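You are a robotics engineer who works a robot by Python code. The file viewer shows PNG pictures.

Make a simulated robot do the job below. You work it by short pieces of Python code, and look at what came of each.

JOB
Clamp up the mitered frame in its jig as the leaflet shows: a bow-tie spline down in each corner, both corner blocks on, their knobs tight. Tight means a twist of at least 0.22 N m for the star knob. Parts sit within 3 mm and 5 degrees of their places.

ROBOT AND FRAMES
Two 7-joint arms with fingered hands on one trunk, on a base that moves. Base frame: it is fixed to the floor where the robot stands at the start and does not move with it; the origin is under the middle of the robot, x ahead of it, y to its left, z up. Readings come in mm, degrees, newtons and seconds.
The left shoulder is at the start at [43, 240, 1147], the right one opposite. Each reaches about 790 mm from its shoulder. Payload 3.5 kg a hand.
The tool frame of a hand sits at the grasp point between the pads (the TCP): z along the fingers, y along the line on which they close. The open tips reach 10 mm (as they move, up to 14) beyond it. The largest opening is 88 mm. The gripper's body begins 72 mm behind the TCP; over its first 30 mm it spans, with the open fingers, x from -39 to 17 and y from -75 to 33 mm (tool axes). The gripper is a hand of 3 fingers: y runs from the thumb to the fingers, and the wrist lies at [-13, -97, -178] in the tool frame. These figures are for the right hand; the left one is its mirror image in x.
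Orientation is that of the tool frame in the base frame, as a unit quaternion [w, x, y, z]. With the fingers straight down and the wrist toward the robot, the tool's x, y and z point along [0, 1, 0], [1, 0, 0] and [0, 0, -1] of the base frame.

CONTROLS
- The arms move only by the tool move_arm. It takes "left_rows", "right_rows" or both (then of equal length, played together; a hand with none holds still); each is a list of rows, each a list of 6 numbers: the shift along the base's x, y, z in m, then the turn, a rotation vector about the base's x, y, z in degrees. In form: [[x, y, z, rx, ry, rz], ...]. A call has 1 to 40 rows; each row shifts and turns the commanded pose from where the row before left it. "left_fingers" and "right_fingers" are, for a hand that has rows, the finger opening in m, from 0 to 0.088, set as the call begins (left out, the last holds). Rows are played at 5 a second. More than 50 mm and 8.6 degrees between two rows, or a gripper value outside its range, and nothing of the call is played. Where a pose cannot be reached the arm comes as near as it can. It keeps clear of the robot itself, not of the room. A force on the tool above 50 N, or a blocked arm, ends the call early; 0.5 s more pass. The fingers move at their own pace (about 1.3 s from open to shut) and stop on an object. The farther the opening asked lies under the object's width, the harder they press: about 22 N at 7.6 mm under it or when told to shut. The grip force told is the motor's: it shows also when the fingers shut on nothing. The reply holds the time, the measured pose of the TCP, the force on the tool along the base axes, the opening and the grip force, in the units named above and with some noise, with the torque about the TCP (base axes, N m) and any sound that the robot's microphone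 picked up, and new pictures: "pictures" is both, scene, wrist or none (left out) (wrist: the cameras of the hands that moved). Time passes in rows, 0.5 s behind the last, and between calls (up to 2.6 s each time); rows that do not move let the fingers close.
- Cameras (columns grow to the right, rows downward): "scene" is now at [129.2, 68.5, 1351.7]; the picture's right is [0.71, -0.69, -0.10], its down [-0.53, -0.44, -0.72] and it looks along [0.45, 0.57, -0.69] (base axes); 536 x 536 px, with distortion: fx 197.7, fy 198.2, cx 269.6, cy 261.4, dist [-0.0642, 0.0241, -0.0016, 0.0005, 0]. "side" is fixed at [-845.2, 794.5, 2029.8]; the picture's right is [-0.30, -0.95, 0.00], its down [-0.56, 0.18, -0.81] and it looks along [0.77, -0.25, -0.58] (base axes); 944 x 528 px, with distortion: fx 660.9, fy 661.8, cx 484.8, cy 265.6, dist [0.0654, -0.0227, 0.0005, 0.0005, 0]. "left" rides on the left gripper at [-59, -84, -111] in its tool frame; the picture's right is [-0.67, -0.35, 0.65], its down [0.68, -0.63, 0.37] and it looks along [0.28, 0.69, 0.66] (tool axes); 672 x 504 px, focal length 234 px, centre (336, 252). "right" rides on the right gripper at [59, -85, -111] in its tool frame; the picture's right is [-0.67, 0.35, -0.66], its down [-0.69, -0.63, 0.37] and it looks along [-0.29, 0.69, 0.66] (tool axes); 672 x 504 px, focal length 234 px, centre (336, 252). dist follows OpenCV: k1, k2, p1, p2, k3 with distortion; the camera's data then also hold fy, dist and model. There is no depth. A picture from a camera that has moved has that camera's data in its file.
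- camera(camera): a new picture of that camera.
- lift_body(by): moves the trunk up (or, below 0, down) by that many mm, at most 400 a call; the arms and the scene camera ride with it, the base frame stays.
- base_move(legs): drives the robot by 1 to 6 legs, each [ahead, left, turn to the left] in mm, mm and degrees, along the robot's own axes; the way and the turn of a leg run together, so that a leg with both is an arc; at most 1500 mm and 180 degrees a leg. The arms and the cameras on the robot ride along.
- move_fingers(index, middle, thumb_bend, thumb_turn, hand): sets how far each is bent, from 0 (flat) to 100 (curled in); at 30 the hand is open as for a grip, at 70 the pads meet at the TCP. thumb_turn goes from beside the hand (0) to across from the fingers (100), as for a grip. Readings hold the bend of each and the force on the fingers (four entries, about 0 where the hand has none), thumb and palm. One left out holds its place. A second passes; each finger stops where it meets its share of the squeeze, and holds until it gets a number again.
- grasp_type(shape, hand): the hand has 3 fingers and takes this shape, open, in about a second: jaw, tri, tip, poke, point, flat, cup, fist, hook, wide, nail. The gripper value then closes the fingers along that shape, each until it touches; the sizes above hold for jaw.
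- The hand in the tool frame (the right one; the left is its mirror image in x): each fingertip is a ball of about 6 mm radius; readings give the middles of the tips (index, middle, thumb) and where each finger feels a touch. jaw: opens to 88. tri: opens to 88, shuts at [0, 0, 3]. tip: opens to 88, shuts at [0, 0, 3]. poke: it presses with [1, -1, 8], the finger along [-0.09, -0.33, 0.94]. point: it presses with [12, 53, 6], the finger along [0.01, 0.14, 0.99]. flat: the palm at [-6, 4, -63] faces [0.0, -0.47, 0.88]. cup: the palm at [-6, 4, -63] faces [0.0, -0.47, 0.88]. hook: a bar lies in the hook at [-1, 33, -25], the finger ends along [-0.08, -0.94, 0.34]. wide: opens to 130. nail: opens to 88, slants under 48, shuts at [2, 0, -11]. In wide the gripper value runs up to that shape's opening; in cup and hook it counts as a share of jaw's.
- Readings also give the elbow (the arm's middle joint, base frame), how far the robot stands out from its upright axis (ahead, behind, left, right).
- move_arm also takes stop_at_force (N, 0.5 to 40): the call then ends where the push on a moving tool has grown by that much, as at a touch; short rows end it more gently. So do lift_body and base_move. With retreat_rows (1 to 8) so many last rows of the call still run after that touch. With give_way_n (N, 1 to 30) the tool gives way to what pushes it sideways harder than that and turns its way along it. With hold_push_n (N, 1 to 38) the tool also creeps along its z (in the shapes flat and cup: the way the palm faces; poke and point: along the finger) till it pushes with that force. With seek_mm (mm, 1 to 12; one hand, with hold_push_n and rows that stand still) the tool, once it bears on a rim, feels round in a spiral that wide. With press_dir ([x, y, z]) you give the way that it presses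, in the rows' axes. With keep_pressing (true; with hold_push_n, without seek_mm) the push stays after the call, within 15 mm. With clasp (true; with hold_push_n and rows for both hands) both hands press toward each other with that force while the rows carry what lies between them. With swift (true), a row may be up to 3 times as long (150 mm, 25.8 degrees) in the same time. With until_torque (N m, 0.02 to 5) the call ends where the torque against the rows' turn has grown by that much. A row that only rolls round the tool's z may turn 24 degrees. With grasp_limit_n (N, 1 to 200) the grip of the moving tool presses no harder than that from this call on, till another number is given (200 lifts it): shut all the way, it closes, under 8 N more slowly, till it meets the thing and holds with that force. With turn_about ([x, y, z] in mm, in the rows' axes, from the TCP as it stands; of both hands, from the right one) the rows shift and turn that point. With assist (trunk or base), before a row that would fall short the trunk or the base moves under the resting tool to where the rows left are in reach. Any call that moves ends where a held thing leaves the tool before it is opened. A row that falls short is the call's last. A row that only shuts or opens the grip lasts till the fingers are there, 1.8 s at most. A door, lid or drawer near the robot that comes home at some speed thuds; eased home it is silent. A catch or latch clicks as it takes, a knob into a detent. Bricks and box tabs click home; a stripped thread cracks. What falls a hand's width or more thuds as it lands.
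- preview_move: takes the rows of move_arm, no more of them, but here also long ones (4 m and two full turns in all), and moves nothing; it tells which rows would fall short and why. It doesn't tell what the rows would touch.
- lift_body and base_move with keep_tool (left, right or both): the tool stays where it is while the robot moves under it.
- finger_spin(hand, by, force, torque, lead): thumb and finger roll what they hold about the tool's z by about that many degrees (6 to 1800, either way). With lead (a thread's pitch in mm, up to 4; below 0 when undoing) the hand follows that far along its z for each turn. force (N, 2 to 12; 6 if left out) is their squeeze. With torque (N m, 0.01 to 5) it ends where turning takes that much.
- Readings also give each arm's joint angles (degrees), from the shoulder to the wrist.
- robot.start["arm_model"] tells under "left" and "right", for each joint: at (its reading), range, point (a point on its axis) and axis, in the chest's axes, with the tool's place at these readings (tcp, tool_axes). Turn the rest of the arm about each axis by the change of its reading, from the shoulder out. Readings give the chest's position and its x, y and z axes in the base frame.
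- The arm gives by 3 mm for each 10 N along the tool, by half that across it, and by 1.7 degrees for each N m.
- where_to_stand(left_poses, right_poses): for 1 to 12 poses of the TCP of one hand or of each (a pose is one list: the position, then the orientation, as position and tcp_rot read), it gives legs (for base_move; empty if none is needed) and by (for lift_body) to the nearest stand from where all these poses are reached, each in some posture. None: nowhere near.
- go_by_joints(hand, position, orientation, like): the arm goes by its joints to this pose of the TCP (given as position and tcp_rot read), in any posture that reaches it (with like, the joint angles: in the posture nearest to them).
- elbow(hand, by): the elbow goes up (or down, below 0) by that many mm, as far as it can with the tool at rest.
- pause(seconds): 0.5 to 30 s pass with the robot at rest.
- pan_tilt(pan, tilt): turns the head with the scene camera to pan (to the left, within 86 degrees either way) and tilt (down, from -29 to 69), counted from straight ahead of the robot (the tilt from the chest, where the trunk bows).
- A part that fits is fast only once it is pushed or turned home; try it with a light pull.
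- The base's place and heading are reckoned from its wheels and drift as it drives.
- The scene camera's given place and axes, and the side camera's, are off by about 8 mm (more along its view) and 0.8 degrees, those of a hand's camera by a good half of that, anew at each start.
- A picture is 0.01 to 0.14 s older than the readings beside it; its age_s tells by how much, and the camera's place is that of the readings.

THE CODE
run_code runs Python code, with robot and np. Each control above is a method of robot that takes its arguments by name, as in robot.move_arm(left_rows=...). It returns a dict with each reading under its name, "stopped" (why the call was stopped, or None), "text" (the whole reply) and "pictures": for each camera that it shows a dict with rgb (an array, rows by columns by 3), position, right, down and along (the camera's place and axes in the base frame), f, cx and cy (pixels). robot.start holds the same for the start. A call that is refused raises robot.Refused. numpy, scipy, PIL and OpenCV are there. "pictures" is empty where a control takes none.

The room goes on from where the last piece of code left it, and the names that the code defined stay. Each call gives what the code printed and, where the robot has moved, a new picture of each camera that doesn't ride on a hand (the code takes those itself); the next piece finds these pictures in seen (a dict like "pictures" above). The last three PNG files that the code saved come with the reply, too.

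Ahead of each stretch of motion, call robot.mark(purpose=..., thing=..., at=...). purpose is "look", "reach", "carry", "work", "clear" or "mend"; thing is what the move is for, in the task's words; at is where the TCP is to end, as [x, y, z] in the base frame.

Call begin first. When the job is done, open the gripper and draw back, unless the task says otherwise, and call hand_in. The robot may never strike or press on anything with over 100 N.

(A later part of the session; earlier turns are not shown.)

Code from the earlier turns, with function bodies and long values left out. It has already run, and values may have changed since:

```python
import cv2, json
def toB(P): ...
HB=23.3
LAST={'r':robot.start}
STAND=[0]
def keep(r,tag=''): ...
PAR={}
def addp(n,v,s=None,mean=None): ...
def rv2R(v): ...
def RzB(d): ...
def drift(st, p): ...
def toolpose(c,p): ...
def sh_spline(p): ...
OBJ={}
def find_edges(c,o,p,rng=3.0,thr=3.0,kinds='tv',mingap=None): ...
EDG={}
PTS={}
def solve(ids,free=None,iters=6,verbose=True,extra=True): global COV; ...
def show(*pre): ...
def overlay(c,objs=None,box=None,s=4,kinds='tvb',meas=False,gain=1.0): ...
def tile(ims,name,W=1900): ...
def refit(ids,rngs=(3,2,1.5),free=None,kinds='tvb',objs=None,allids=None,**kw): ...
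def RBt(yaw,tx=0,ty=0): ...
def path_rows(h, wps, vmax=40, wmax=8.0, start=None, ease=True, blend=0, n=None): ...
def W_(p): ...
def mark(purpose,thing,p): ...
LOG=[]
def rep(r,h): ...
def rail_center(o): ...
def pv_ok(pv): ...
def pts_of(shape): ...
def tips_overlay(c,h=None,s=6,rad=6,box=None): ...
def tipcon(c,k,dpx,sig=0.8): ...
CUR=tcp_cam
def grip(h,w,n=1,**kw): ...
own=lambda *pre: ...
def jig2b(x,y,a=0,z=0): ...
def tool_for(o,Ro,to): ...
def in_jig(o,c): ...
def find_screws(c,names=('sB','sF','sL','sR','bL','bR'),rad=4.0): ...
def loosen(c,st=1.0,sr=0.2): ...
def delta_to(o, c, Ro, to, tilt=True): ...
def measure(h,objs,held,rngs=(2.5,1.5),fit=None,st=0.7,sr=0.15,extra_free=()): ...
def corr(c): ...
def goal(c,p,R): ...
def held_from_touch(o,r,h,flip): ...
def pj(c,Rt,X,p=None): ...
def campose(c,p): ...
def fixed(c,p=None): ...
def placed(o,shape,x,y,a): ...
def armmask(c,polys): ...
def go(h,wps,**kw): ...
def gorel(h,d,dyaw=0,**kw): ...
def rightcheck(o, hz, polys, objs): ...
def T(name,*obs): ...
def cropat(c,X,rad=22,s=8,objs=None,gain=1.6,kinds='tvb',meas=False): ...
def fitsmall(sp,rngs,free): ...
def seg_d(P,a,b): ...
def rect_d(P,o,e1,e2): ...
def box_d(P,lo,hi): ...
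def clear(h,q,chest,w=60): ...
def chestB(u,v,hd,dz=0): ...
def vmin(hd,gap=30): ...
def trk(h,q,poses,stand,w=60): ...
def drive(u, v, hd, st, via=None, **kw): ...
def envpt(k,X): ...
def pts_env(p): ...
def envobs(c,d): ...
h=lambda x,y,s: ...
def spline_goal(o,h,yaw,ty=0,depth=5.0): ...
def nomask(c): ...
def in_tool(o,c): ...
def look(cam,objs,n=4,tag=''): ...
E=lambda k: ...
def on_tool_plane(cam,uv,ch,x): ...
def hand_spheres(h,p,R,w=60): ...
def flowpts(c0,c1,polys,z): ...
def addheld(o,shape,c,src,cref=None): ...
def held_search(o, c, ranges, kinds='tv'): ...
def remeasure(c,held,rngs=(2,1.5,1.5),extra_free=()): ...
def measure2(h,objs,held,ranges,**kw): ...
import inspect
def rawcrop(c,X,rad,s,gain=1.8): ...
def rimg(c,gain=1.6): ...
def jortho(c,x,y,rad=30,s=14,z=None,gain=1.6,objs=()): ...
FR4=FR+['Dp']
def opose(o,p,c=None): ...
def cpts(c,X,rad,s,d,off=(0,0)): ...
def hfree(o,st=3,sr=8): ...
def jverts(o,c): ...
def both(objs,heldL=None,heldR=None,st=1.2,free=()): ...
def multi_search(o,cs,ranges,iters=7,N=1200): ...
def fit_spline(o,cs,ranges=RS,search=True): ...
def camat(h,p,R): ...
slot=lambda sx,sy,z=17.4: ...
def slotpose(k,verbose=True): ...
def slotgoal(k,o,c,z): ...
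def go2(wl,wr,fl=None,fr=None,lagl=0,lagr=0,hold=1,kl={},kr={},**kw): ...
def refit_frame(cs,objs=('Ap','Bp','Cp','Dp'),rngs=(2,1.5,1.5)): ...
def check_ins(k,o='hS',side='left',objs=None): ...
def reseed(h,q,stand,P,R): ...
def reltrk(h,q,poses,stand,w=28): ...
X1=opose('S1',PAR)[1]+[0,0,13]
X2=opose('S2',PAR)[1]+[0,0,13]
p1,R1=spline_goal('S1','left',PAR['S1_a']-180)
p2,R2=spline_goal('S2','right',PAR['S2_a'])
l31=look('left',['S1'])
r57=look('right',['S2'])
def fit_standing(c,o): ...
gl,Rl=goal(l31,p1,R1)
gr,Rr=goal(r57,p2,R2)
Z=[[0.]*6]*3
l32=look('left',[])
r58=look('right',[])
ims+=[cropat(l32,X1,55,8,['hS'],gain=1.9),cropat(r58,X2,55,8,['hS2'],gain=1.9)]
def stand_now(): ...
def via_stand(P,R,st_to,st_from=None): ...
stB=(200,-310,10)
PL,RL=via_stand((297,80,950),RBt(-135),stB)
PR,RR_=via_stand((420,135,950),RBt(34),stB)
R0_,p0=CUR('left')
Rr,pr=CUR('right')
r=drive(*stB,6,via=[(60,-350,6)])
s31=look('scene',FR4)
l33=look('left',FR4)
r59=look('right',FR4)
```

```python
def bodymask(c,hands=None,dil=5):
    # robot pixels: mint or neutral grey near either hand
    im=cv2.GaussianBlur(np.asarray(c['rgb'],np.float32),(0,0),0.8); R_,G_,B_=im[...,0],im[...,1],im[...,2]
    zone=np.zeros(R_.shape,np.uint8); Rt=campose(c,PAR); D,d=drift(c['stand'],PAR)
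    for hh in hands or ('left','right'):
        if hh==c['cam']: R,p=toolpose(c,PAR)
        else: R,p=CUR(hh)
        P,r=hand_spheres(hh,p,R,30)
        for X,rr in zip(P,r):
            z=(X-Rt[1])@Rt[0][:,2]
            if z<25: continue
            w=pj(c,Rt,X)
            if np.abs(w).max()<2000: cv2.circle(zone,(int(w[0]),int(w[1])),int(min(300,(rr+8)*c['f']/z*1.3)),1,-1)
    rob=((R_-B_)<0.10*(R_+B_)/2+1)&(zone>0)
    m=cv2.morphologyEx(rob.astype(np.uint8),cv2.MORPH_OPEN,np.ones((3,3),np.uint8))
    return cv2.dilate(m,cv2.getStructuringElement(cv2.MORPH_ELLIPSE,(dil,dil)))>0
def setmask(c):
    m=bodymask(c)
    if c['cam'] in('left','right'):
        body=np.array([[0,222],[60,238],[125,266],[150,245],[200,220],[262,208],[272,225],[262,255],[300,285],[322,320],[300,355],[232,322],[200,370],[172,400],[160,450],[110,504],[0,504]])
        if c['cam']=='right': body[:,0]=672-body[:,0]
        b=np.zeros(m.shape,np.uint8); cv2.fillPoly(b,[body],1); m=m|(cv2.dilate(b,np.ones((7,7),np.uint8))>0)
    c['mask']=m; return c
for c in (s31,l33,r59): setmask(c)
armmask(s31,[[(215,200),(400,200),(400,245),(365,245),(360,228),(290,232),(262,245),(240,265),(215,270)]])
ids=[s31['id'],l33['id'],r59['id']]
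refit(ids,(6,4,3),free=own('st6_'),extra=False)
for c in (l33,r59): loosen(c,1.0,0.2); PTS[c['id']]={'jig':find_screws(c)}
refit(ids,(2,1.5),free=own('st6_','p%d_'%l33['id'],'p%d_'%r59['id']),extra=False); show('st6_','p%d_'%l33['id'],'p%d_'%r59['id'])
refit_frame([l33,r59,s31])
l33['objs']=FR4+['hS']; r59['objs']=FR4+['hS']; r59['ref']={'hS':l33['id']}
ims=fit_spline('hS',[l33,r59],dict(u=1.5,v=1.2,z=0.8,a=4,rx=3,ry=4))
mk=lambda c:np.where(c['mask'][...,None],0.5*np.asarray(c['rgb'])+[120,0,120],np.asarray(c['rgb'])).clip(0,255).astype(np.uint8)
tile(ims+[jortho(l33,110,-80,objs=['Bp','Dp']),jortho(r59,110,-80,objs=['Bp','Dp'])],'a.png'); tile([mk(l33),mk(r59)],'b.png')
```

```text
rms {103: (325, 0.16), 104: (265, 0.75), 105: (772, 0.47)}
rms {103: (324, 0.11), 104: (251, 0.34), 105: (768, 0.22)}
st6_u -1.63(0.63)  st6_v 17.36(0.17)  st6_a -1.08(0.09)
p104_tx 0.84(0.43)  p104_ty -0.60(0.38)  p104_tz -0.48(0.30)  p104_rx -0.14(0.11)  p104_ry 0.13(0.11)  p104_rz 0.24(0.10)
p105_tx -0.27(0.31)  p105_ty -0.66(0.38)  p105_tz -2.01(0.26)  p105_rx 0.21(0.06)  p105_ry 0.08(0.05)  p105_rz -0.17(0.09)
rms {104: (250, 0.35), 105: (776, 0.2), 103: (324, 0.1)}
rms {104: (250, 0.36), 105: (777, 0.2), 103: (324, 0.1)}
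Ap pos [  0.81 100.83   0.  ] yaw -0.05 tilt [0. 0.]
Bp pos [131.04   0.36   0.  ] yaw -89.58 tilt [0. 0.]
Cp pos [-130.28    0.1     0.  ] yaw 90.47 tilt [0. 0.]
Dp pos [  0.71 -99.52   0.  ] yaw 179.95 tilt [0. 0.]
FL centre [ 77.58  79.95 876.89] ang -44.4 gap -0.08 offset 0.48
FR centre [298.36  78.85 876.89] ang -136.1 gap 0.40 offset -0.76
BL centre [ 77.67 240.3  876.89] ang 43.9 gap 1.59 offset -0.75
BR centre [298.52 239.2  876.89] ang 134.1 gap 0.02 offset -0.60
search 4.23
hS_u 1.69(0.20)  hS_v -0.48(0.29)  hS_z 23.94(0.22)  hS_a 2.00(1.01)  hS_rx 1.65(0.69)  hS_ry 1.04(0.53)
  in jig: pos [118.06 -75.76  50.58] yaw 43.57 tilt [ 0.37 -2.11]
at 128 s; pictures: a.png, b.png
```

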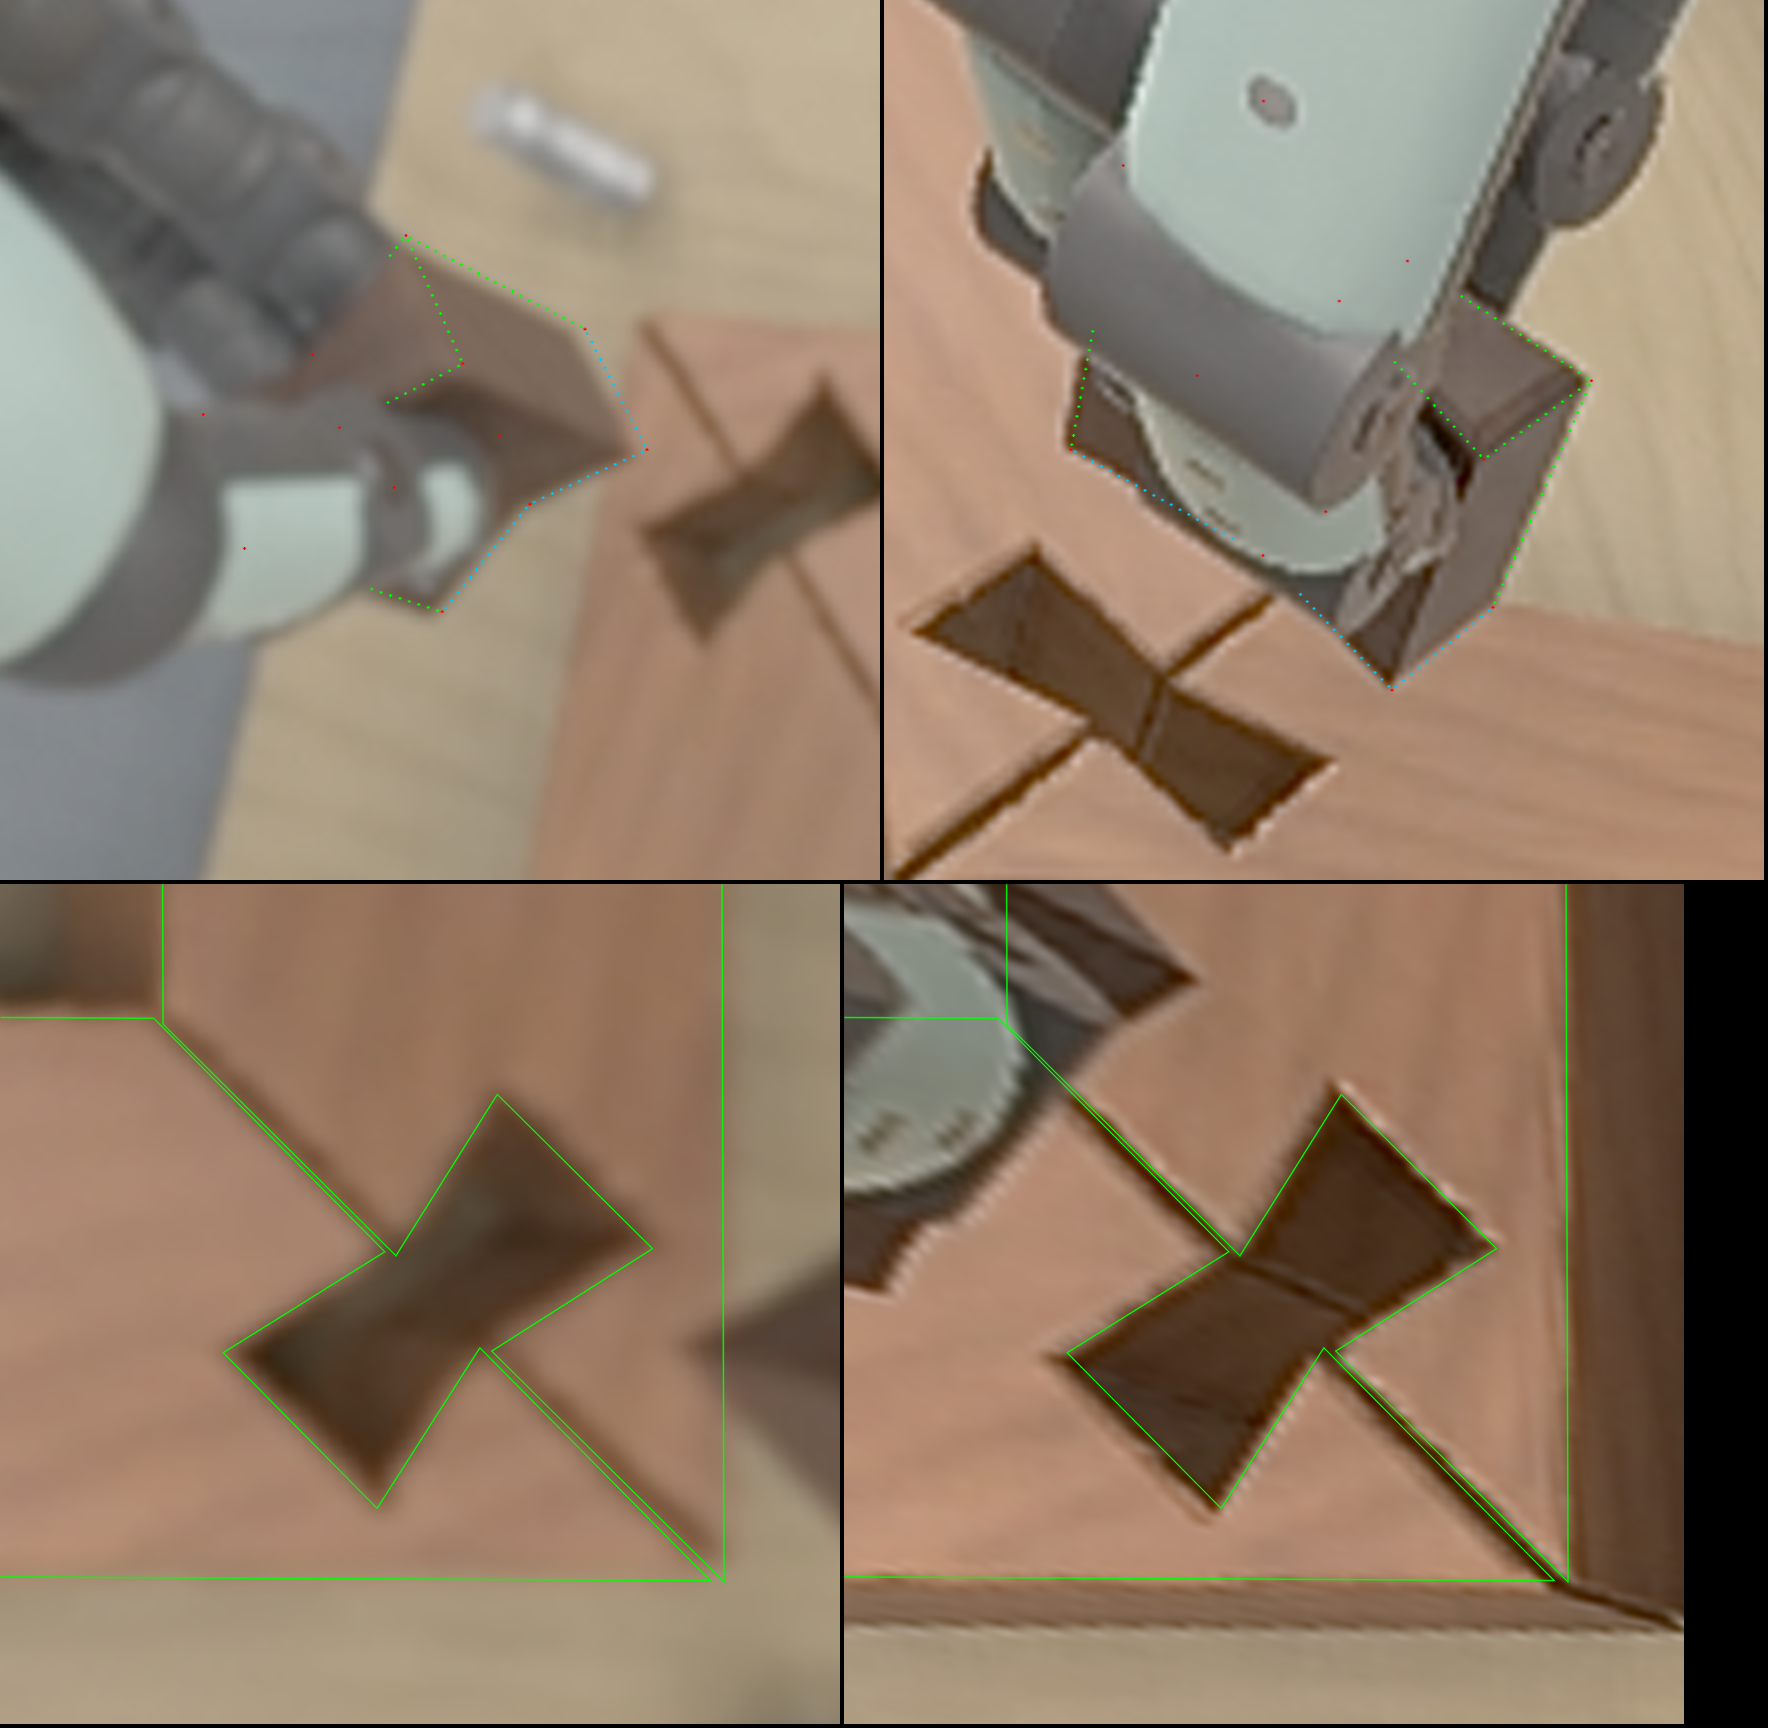

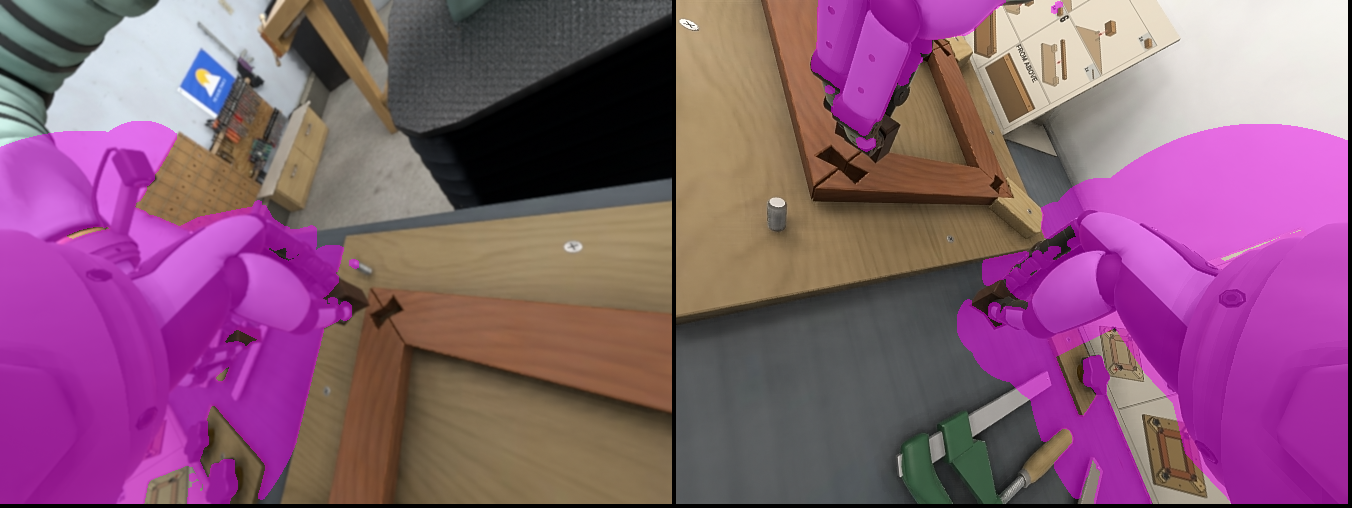

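```python
def both(objs,heldL=None,heldR=None,st=1.2,free=()):
    H=[o for o in (heldL,heldR) if o]
    l=look('left',objs+H); r=look('right',objs+H)
    if heldL: r['ref']={heldL:l['id']}
    if heldR: l['ref']={heldR:r['id']}
    ids=[l['id'],r['id']]; pp=['p%d_'%i for i in ids]
    for c in (l,r): loosen(c,st,0.2); c['fit']=[o for o in objs+H if o[:2]!='hS']; setmask(c)
    refit(ids,(4,3,2),free=own(*pp,*free),extra=False)
    for c in (l,r): PTS[c['id']]={'jig':find_screws(c)}
    refit(ids,(2,1.5),free=own(*pp,*free),extra=False); show(*pp)
    return l,r
def slotR(k,o,c):
    cen,ang=slotpose(k,False); R,t=opose(o,PAR,c); a=np.degrees(np.arctan2(R[1,0],R[0,0])); ang=ang+180*np.round((a-ang)/180); return cen,ang
cen,ang=slotR('FR','hS',l33); g,Rg=delta_to('hS',l33,RzB(ang),cen+[0,0,17.4+2.2])
mark('carry','bow-tie spline (front right)',g)
go('left',[(g+[0,0,8],Rg,12),(g,Rg,4)],hold=1,blend=3)
l34,r60=check_ins('FR')
```

```text
t 129.2 left p [295.7  78.  922. ] yaw -134.29 zax [ 0.01 -0.03] | cam [295.4  78.1 921.7] -134.50 | F [ 1.3  0.2 -1.3] T [0. 0. 0.] w 6.2 g 13.8 q [  78    3  -53   71  131 -109  -32] stopped None
  >> left_touch: [[-4.3, 5.7, 2.5], [11.2, 6.2, 3.4], [0.9, -4.5, 2.6]]
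  >> right_touch: [[4.1, 3.8, 3.5], [-10.9, 4.4, 2.7], [-1.0, -7.1, 1.7]]
  >> left joints allow a turn about the tool's z of: [50.0, -150.0]
rms {106: (184, 0.32), 107: (698, 0.19)}
rms {106: (184, 0.31), 107: (702, 0.19)}
p106_tx -0.82(0.35)  p106_ty -0.59(0.29)  p106_tz -0.01(0.27)  p106_rx -0.15(0.11)  p106_ry 0.08(0.12)  p106_rz 0.33(0.07)
p107_tx -1.30(0.23)  p107_ty -0.73(0.23)  p107_tz -0.58(0.29)  p107_rx 0.07(0.06)  p107_ry 0.03(0.07)  p107_rz -0.11(0.03)
search 3.76
hS_u 1.38(0.23)  hS_v -2.33(0.32)  hS_z 23.73(0.21)  hS_a 1.68(1.07)  hS_rx 5.15(0.82)  hS_ry 0.33(0.59)
  in jig: pos [107.01 -79.01  20.93] yaw 44.38 tilt [ 2.86 -1.77]
FR centre [298.36  78.85 876.89] ang -136.1 gap 0.40 offset -0.76
off [-4.24  0.79 20.93]
at 129 s; pictures: scene, side, a.png
```

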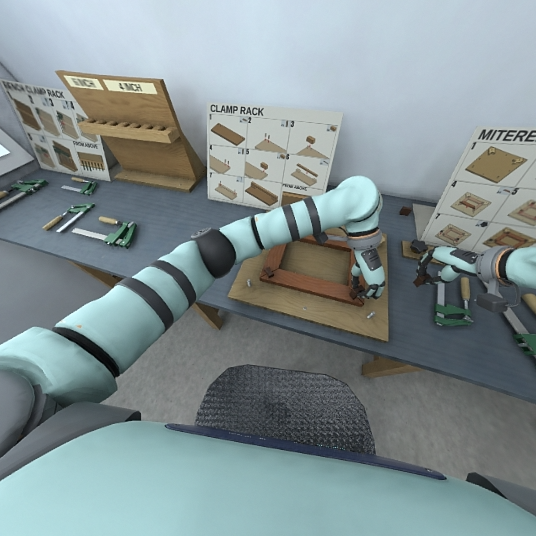

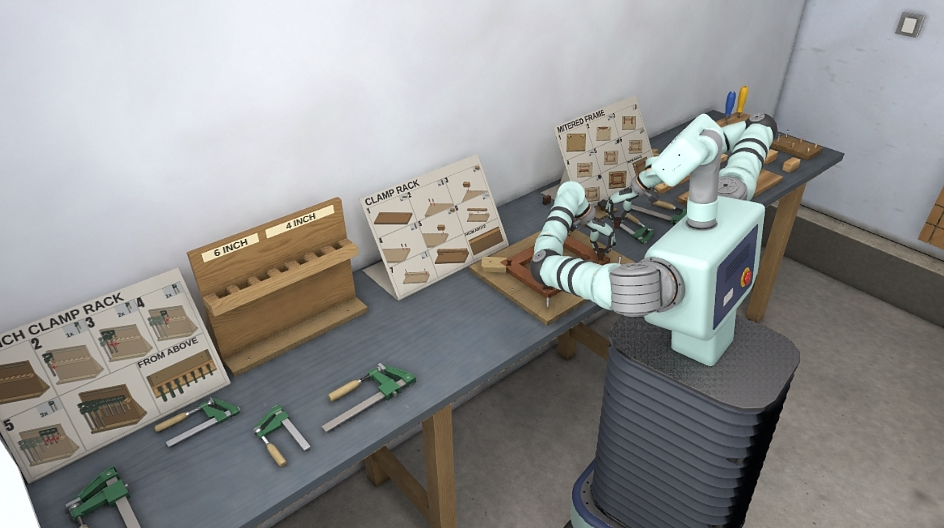

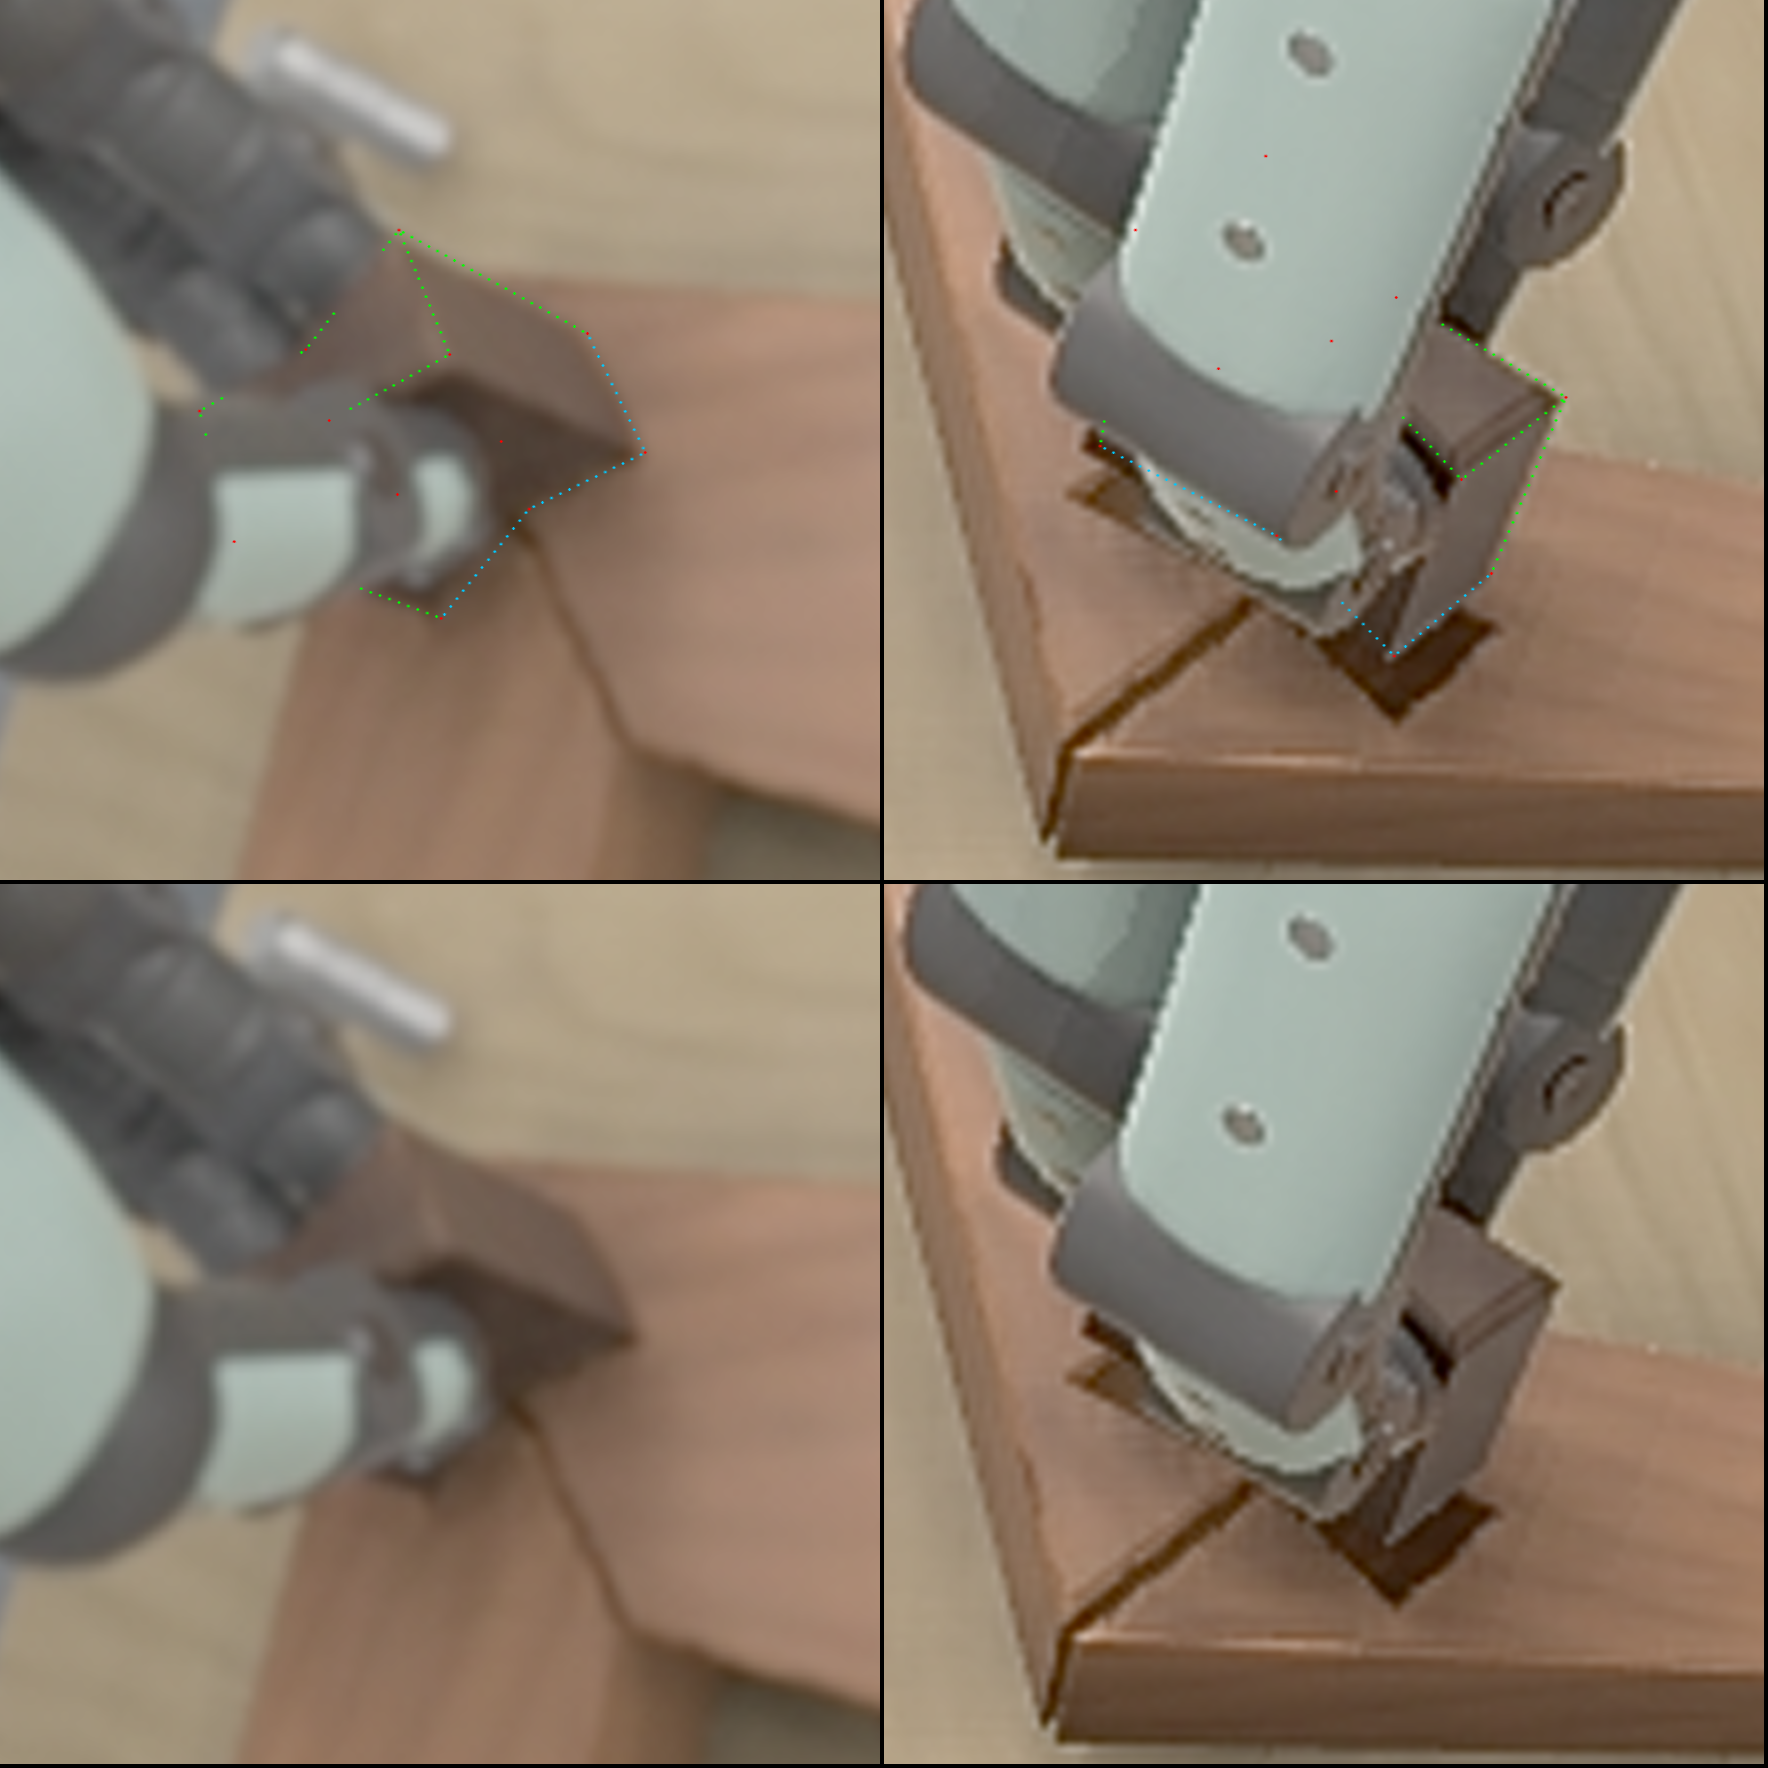

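```python
tile([overlay(l34,FR4+['hS'],box=(280,150,672,504),s=4.5,meas=True,gain=1.5)],'a.png')
```

```text
at 129 s; pictures: a.png
```

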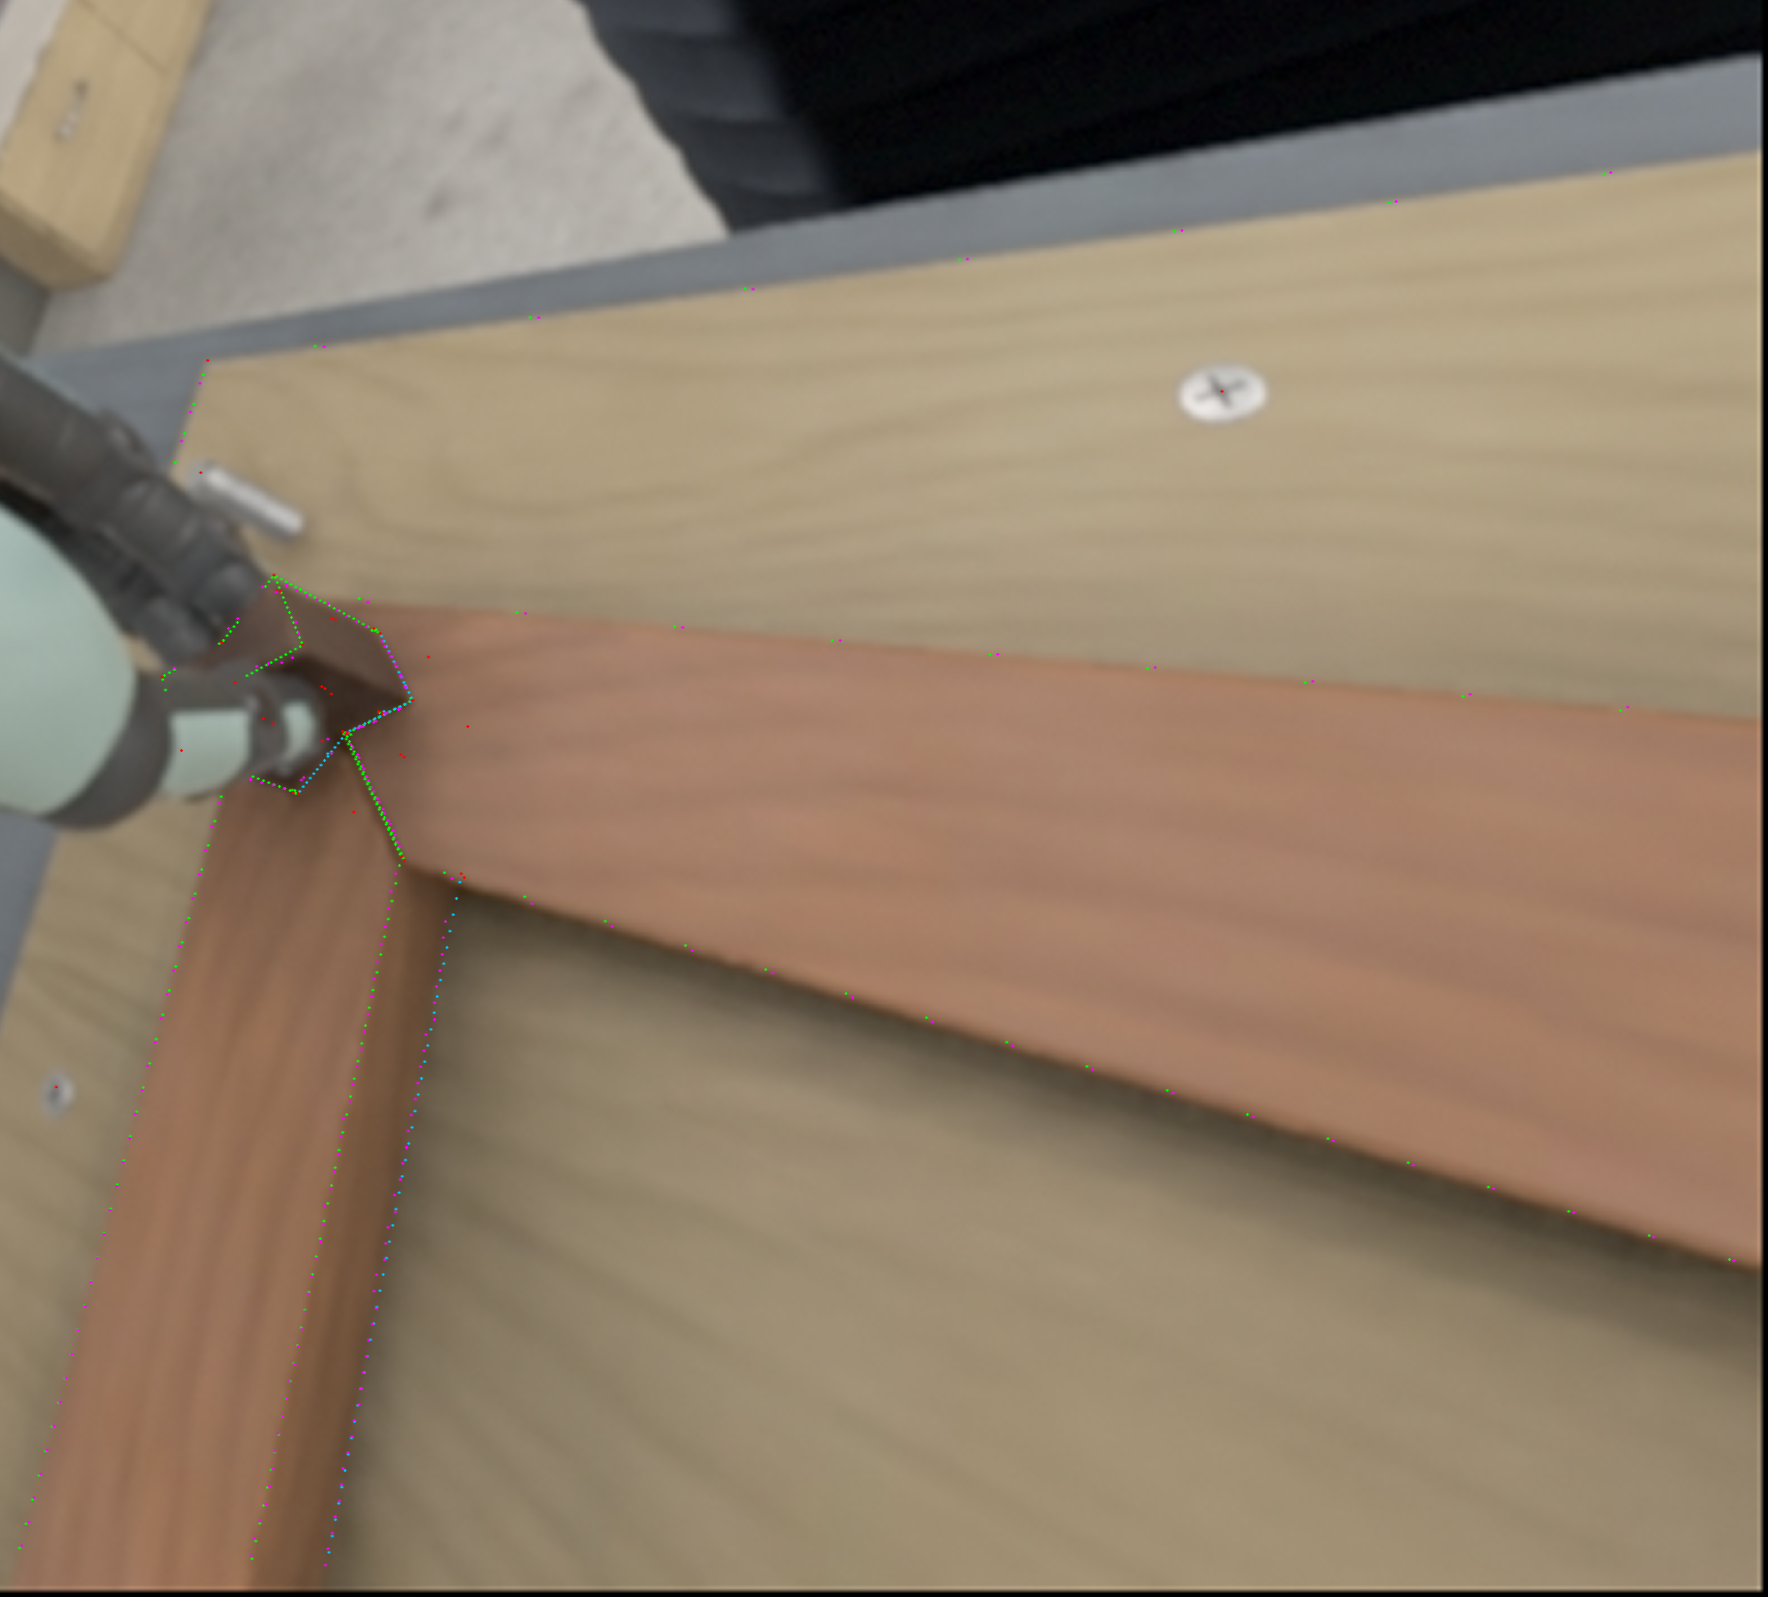

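```python
src=inspect.getsource(bodymask).replace("0.10*(R_+B_)/2+1","(0.2 if c['cam']=='right' else 0.10)*(R_+B_)/2+1"); exec(src)
X=opose('hS',PAR,l34)[1]+[0,0,10]
setmask(r60)
PTS[r60['id']]['hS']=cpts(r60,X,55,8,{'v1':(1563,398),'v0':(1462,477),'w0':(1391,659),'w1':(1490,572),'w4':(1082,446)},off=(884,0))
PTS[l34['id']]['hS']=cpts(l34,X,55,8,{'w3':(641,456),'w1':(433,614)})
for k,v in dict(u=1.7,v=-0.5,z=23.9,a=2,rx=1.6,ry=1).items(): PAR['hS_'+k]=v
hfree('hS',2,5); ids=[l34['id'],r60['id']]
for i in ids: EDG[i].pop('hS',None)
solve(ids,free=own('hS_'),extra=False); show('hS_'); print(in_jig('hS',l34))
ims=fit_spline('hS',[l34,r60],search=False)
refit(ids,(1.5,),free=own('hS_','p%d_'%ids[0],'p%d_'%ids[1]),extra=False,objs=FR4+['hS']); show('hS_'); print(in_jig('hS',l34)); print((opose('hS',PAR,l34)[1]-cen).round(2))
tile(ims+[cropat(c,X,55,8,['hS','Bp','Dp'],gain=1.9) for c in (l34,r60)],'a.png')
```

```text
rms {106: (188, 0.31), 107: (712, 0.19)}
hS_u 1.58(0.23)  hS_v -1.84(0.35)  hS_z 23.55(0.35)  hS_a 2.47(1.00)  hS_rx 4.26(1.24)  hS_ry 0.72(0.67)
pos [107.5  -79.2   21.12] yaw 43.59 tilt [ 1.95 -1.44]
hS_u 1.50(0.17)  hS_v -2.05(0.26)  hS_z 23.67(0.20)  hS_a 2.25(0.75)  hS_rx 4.60(0.68)  hS_ry 0.60(0.44)
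  in jig: pos [107.3  -79.12  20.99] yaw 43.81 tilt [ 2.28 -1.58]
rms {106: (211, 0.31), 107: (721, 0.19)}
hS_u 1.54(0.19)  hS_v -2.09(0.28)  hS_z 23.61(0.28)  hS_a 2.17(0.76)  hS_rx 4.29(0.71)  hS_ry 0.55(0.46)
pos [107.31 -79.19  20.95] yaw 43.84 tilt [ 2.08 -1.32]
[-3.94  0.62 20.95]
at 129 s; pictures: a.png
```

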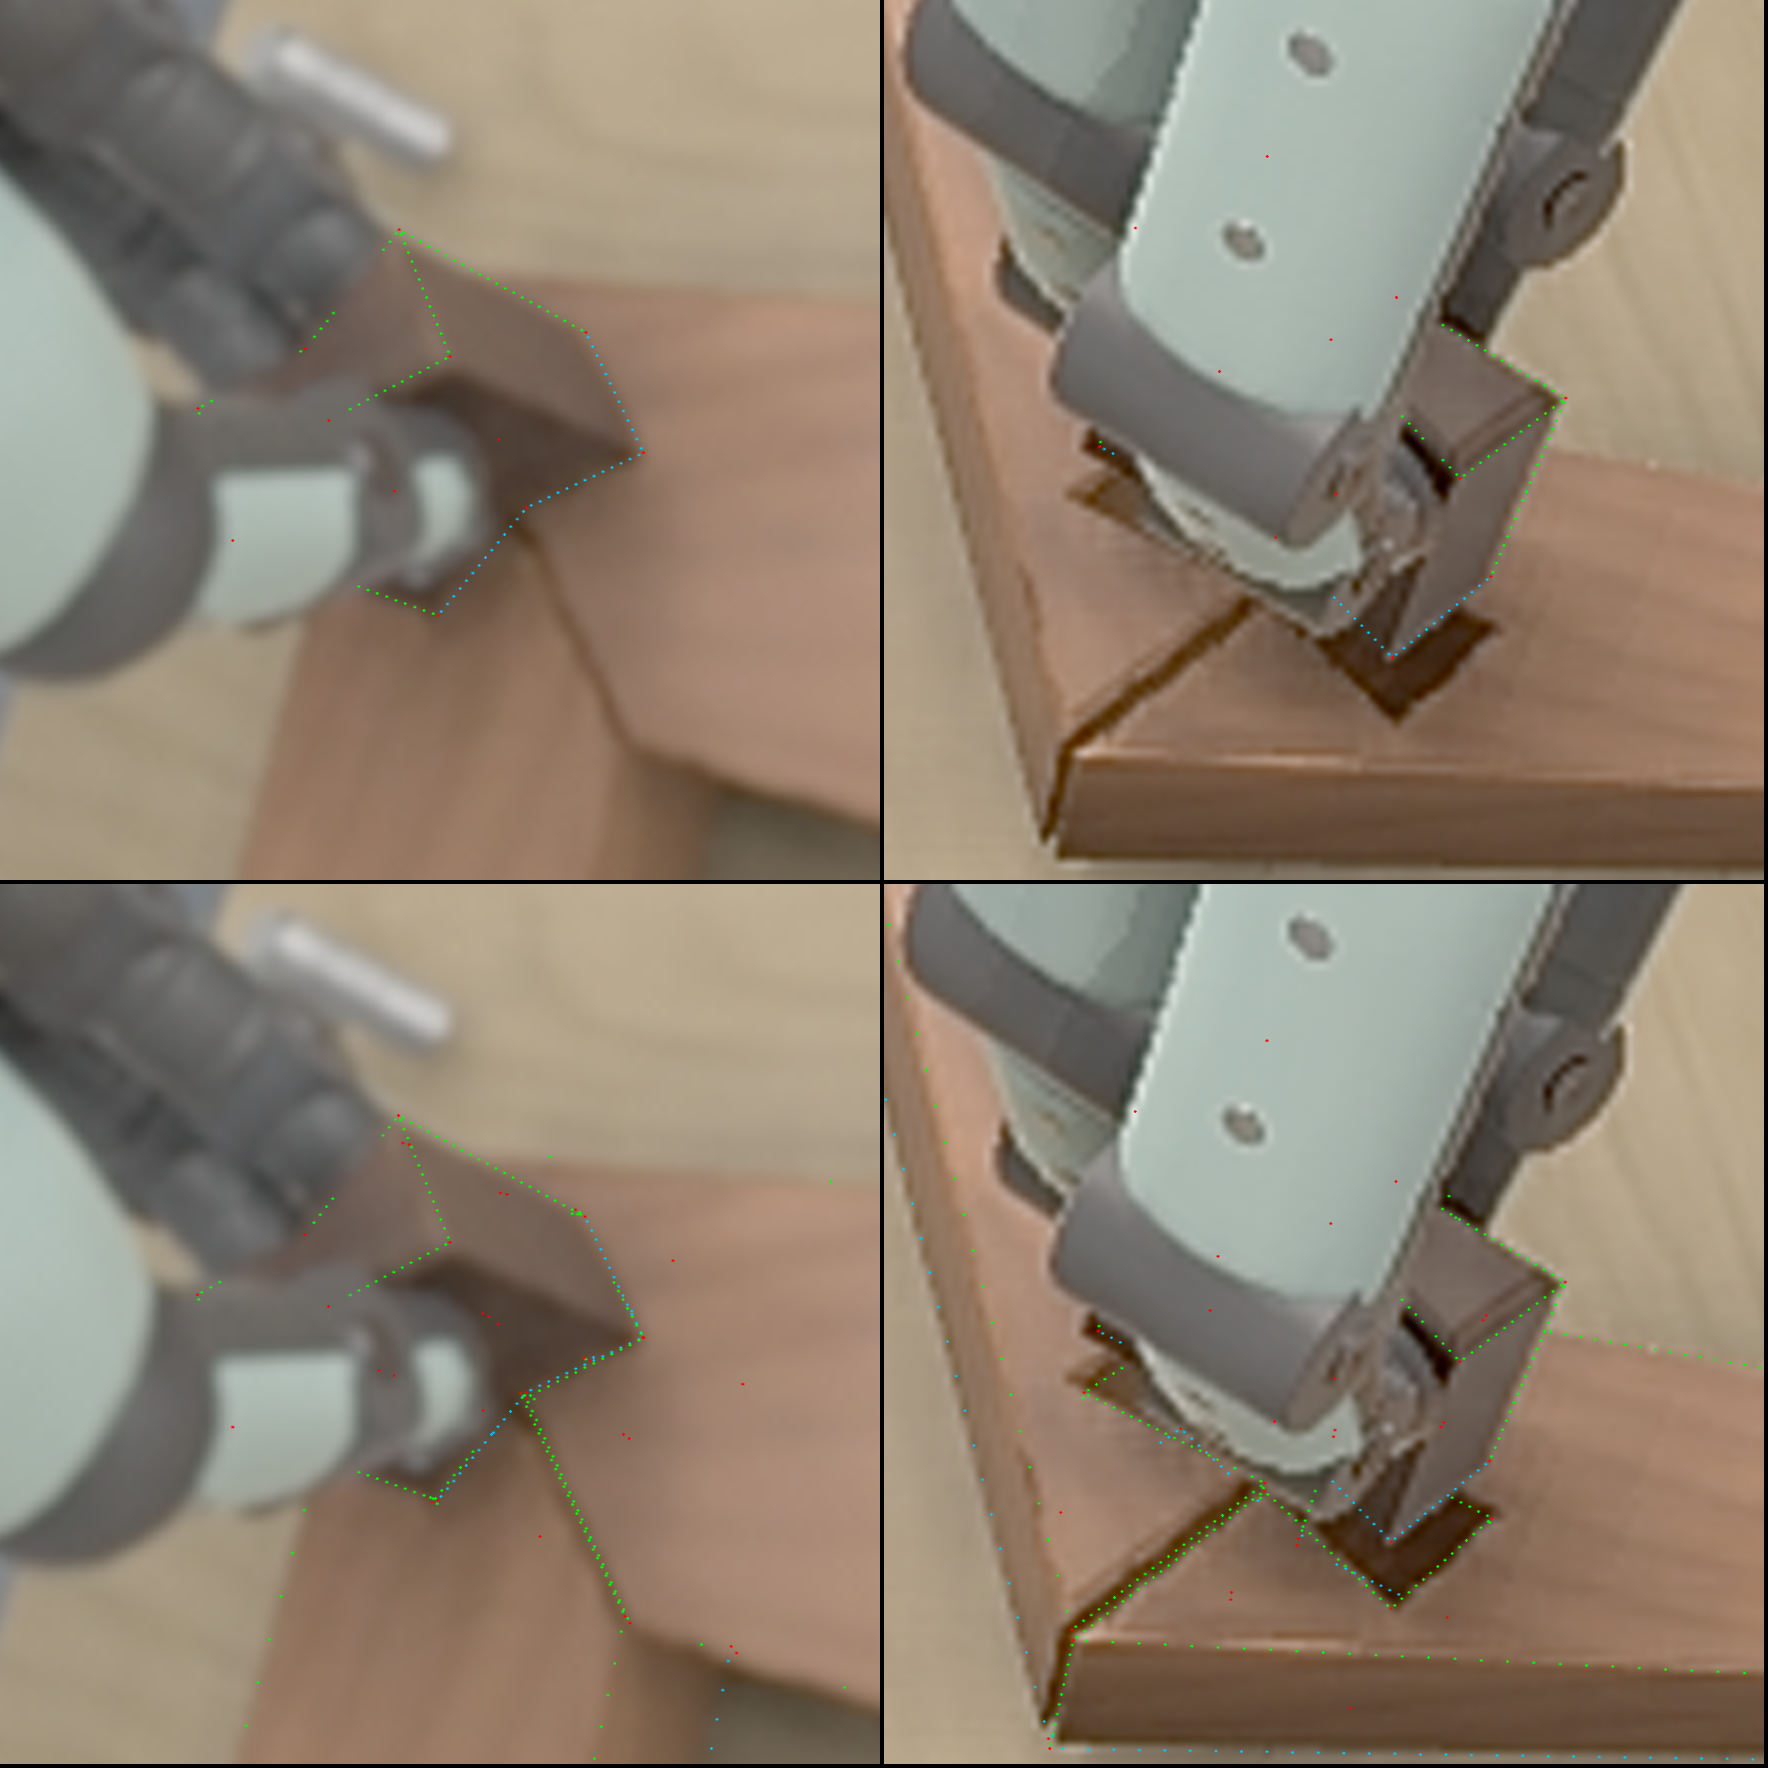

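```python
cen,ang=slotR('FR','hS',l34); g,Rg=delta_to('hS',l34,RzB(ang),cen+[0,0,17.4+1.3]); print((g-CUR('left')[1]).round(2))
go('left',[(g,Rg)],n=2,hold=1)
RS=dict(u=0.6,v=0.6,z=0.4,a=2,rx=1.5,ry=2)
def check_ins(k,o='hS',side='left',objs=None,ranges=None):
    l,r=both(objs or FR4,o if side=='left' else None,o if side=='right' else None)
    cs=[l,r] if side=='left' else [r,l]
    ims=fit_spline(o,cs,ranges or RS); cen,ang=slotR(k,o,cs[0]); print('off',(opose(o,PAR,cs[0])[1]-cen).round(2),'slot ang',round(ang,1))
    X=opose(o,PAR,cs[0])[1]+[0,0,10]; LAST['X']=X
    tile(ims+[rawcrop(c,X,55,8) for c in cs],'a.png'); return cs
l35,r61=check_ins('FR')
```

```text
[ 3.09 -0.07 -2.23]
t 129.8 left p [299.   78.8 918.9] yaw -134.06 zax [ 0.04 -0.05] | cam [299.2  79.5 918.7] -134.21 | F [-0.2  0.6  0.2] T [0.01 0.03 0.  ] w 6.2 g 13.9 q [  77    3  -52   70  131 -109  -34] stopped None
  >> left_touch: [[-4.3, 6.1, 3.3], [10.9, 6.6, 2.9], [0.5, -4.9, 3.2]]
  >> right_touch: [[4.2, 4.1, 3.6], [-9.8, 4.1, 3.7], [-0.9, -6.6, 2.2]]
  >> left joints allow a turn about the tool's z of: [50.0, -150.0]
rms {108: (174, 0.22), 109: (648, 0.17)}
rms {108: (174, 0.25), 109: (653, 0.17)}
p108_tx -1.27(0.36)  p108_ty -1.18(0.33)  p108_tz 0.16(0.28)  p108_rx -0.33(0.11)  p108_ry 0.10(0.12)  p108_rz 0.24(0.07)
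p109_tx -1.11(0.26)  p109_ty -0.41(0.25)  p109_tz -0.51(0.32)  p109_rx 0.02(0.07)  p109_ry 0.02(0.08)  p109_rz -0.09(0.04)
search 3.83
hS_u 1.18(0.25)  hS_v -2.57(0.36)  hS_z 23.84(0.24)  hS_a 0.08(1.18)  hS_rx 5.60(0.86)  hS_ry -0.34(0.60)
  in jig: pos [110.56 -79.17  17.93] yaw 46.17 tilt [ 2.09 -0.42]
off [-0.69  0.62 17.93] slot ang 43.9
at 130 s; pictures: scene, side, a.png
```

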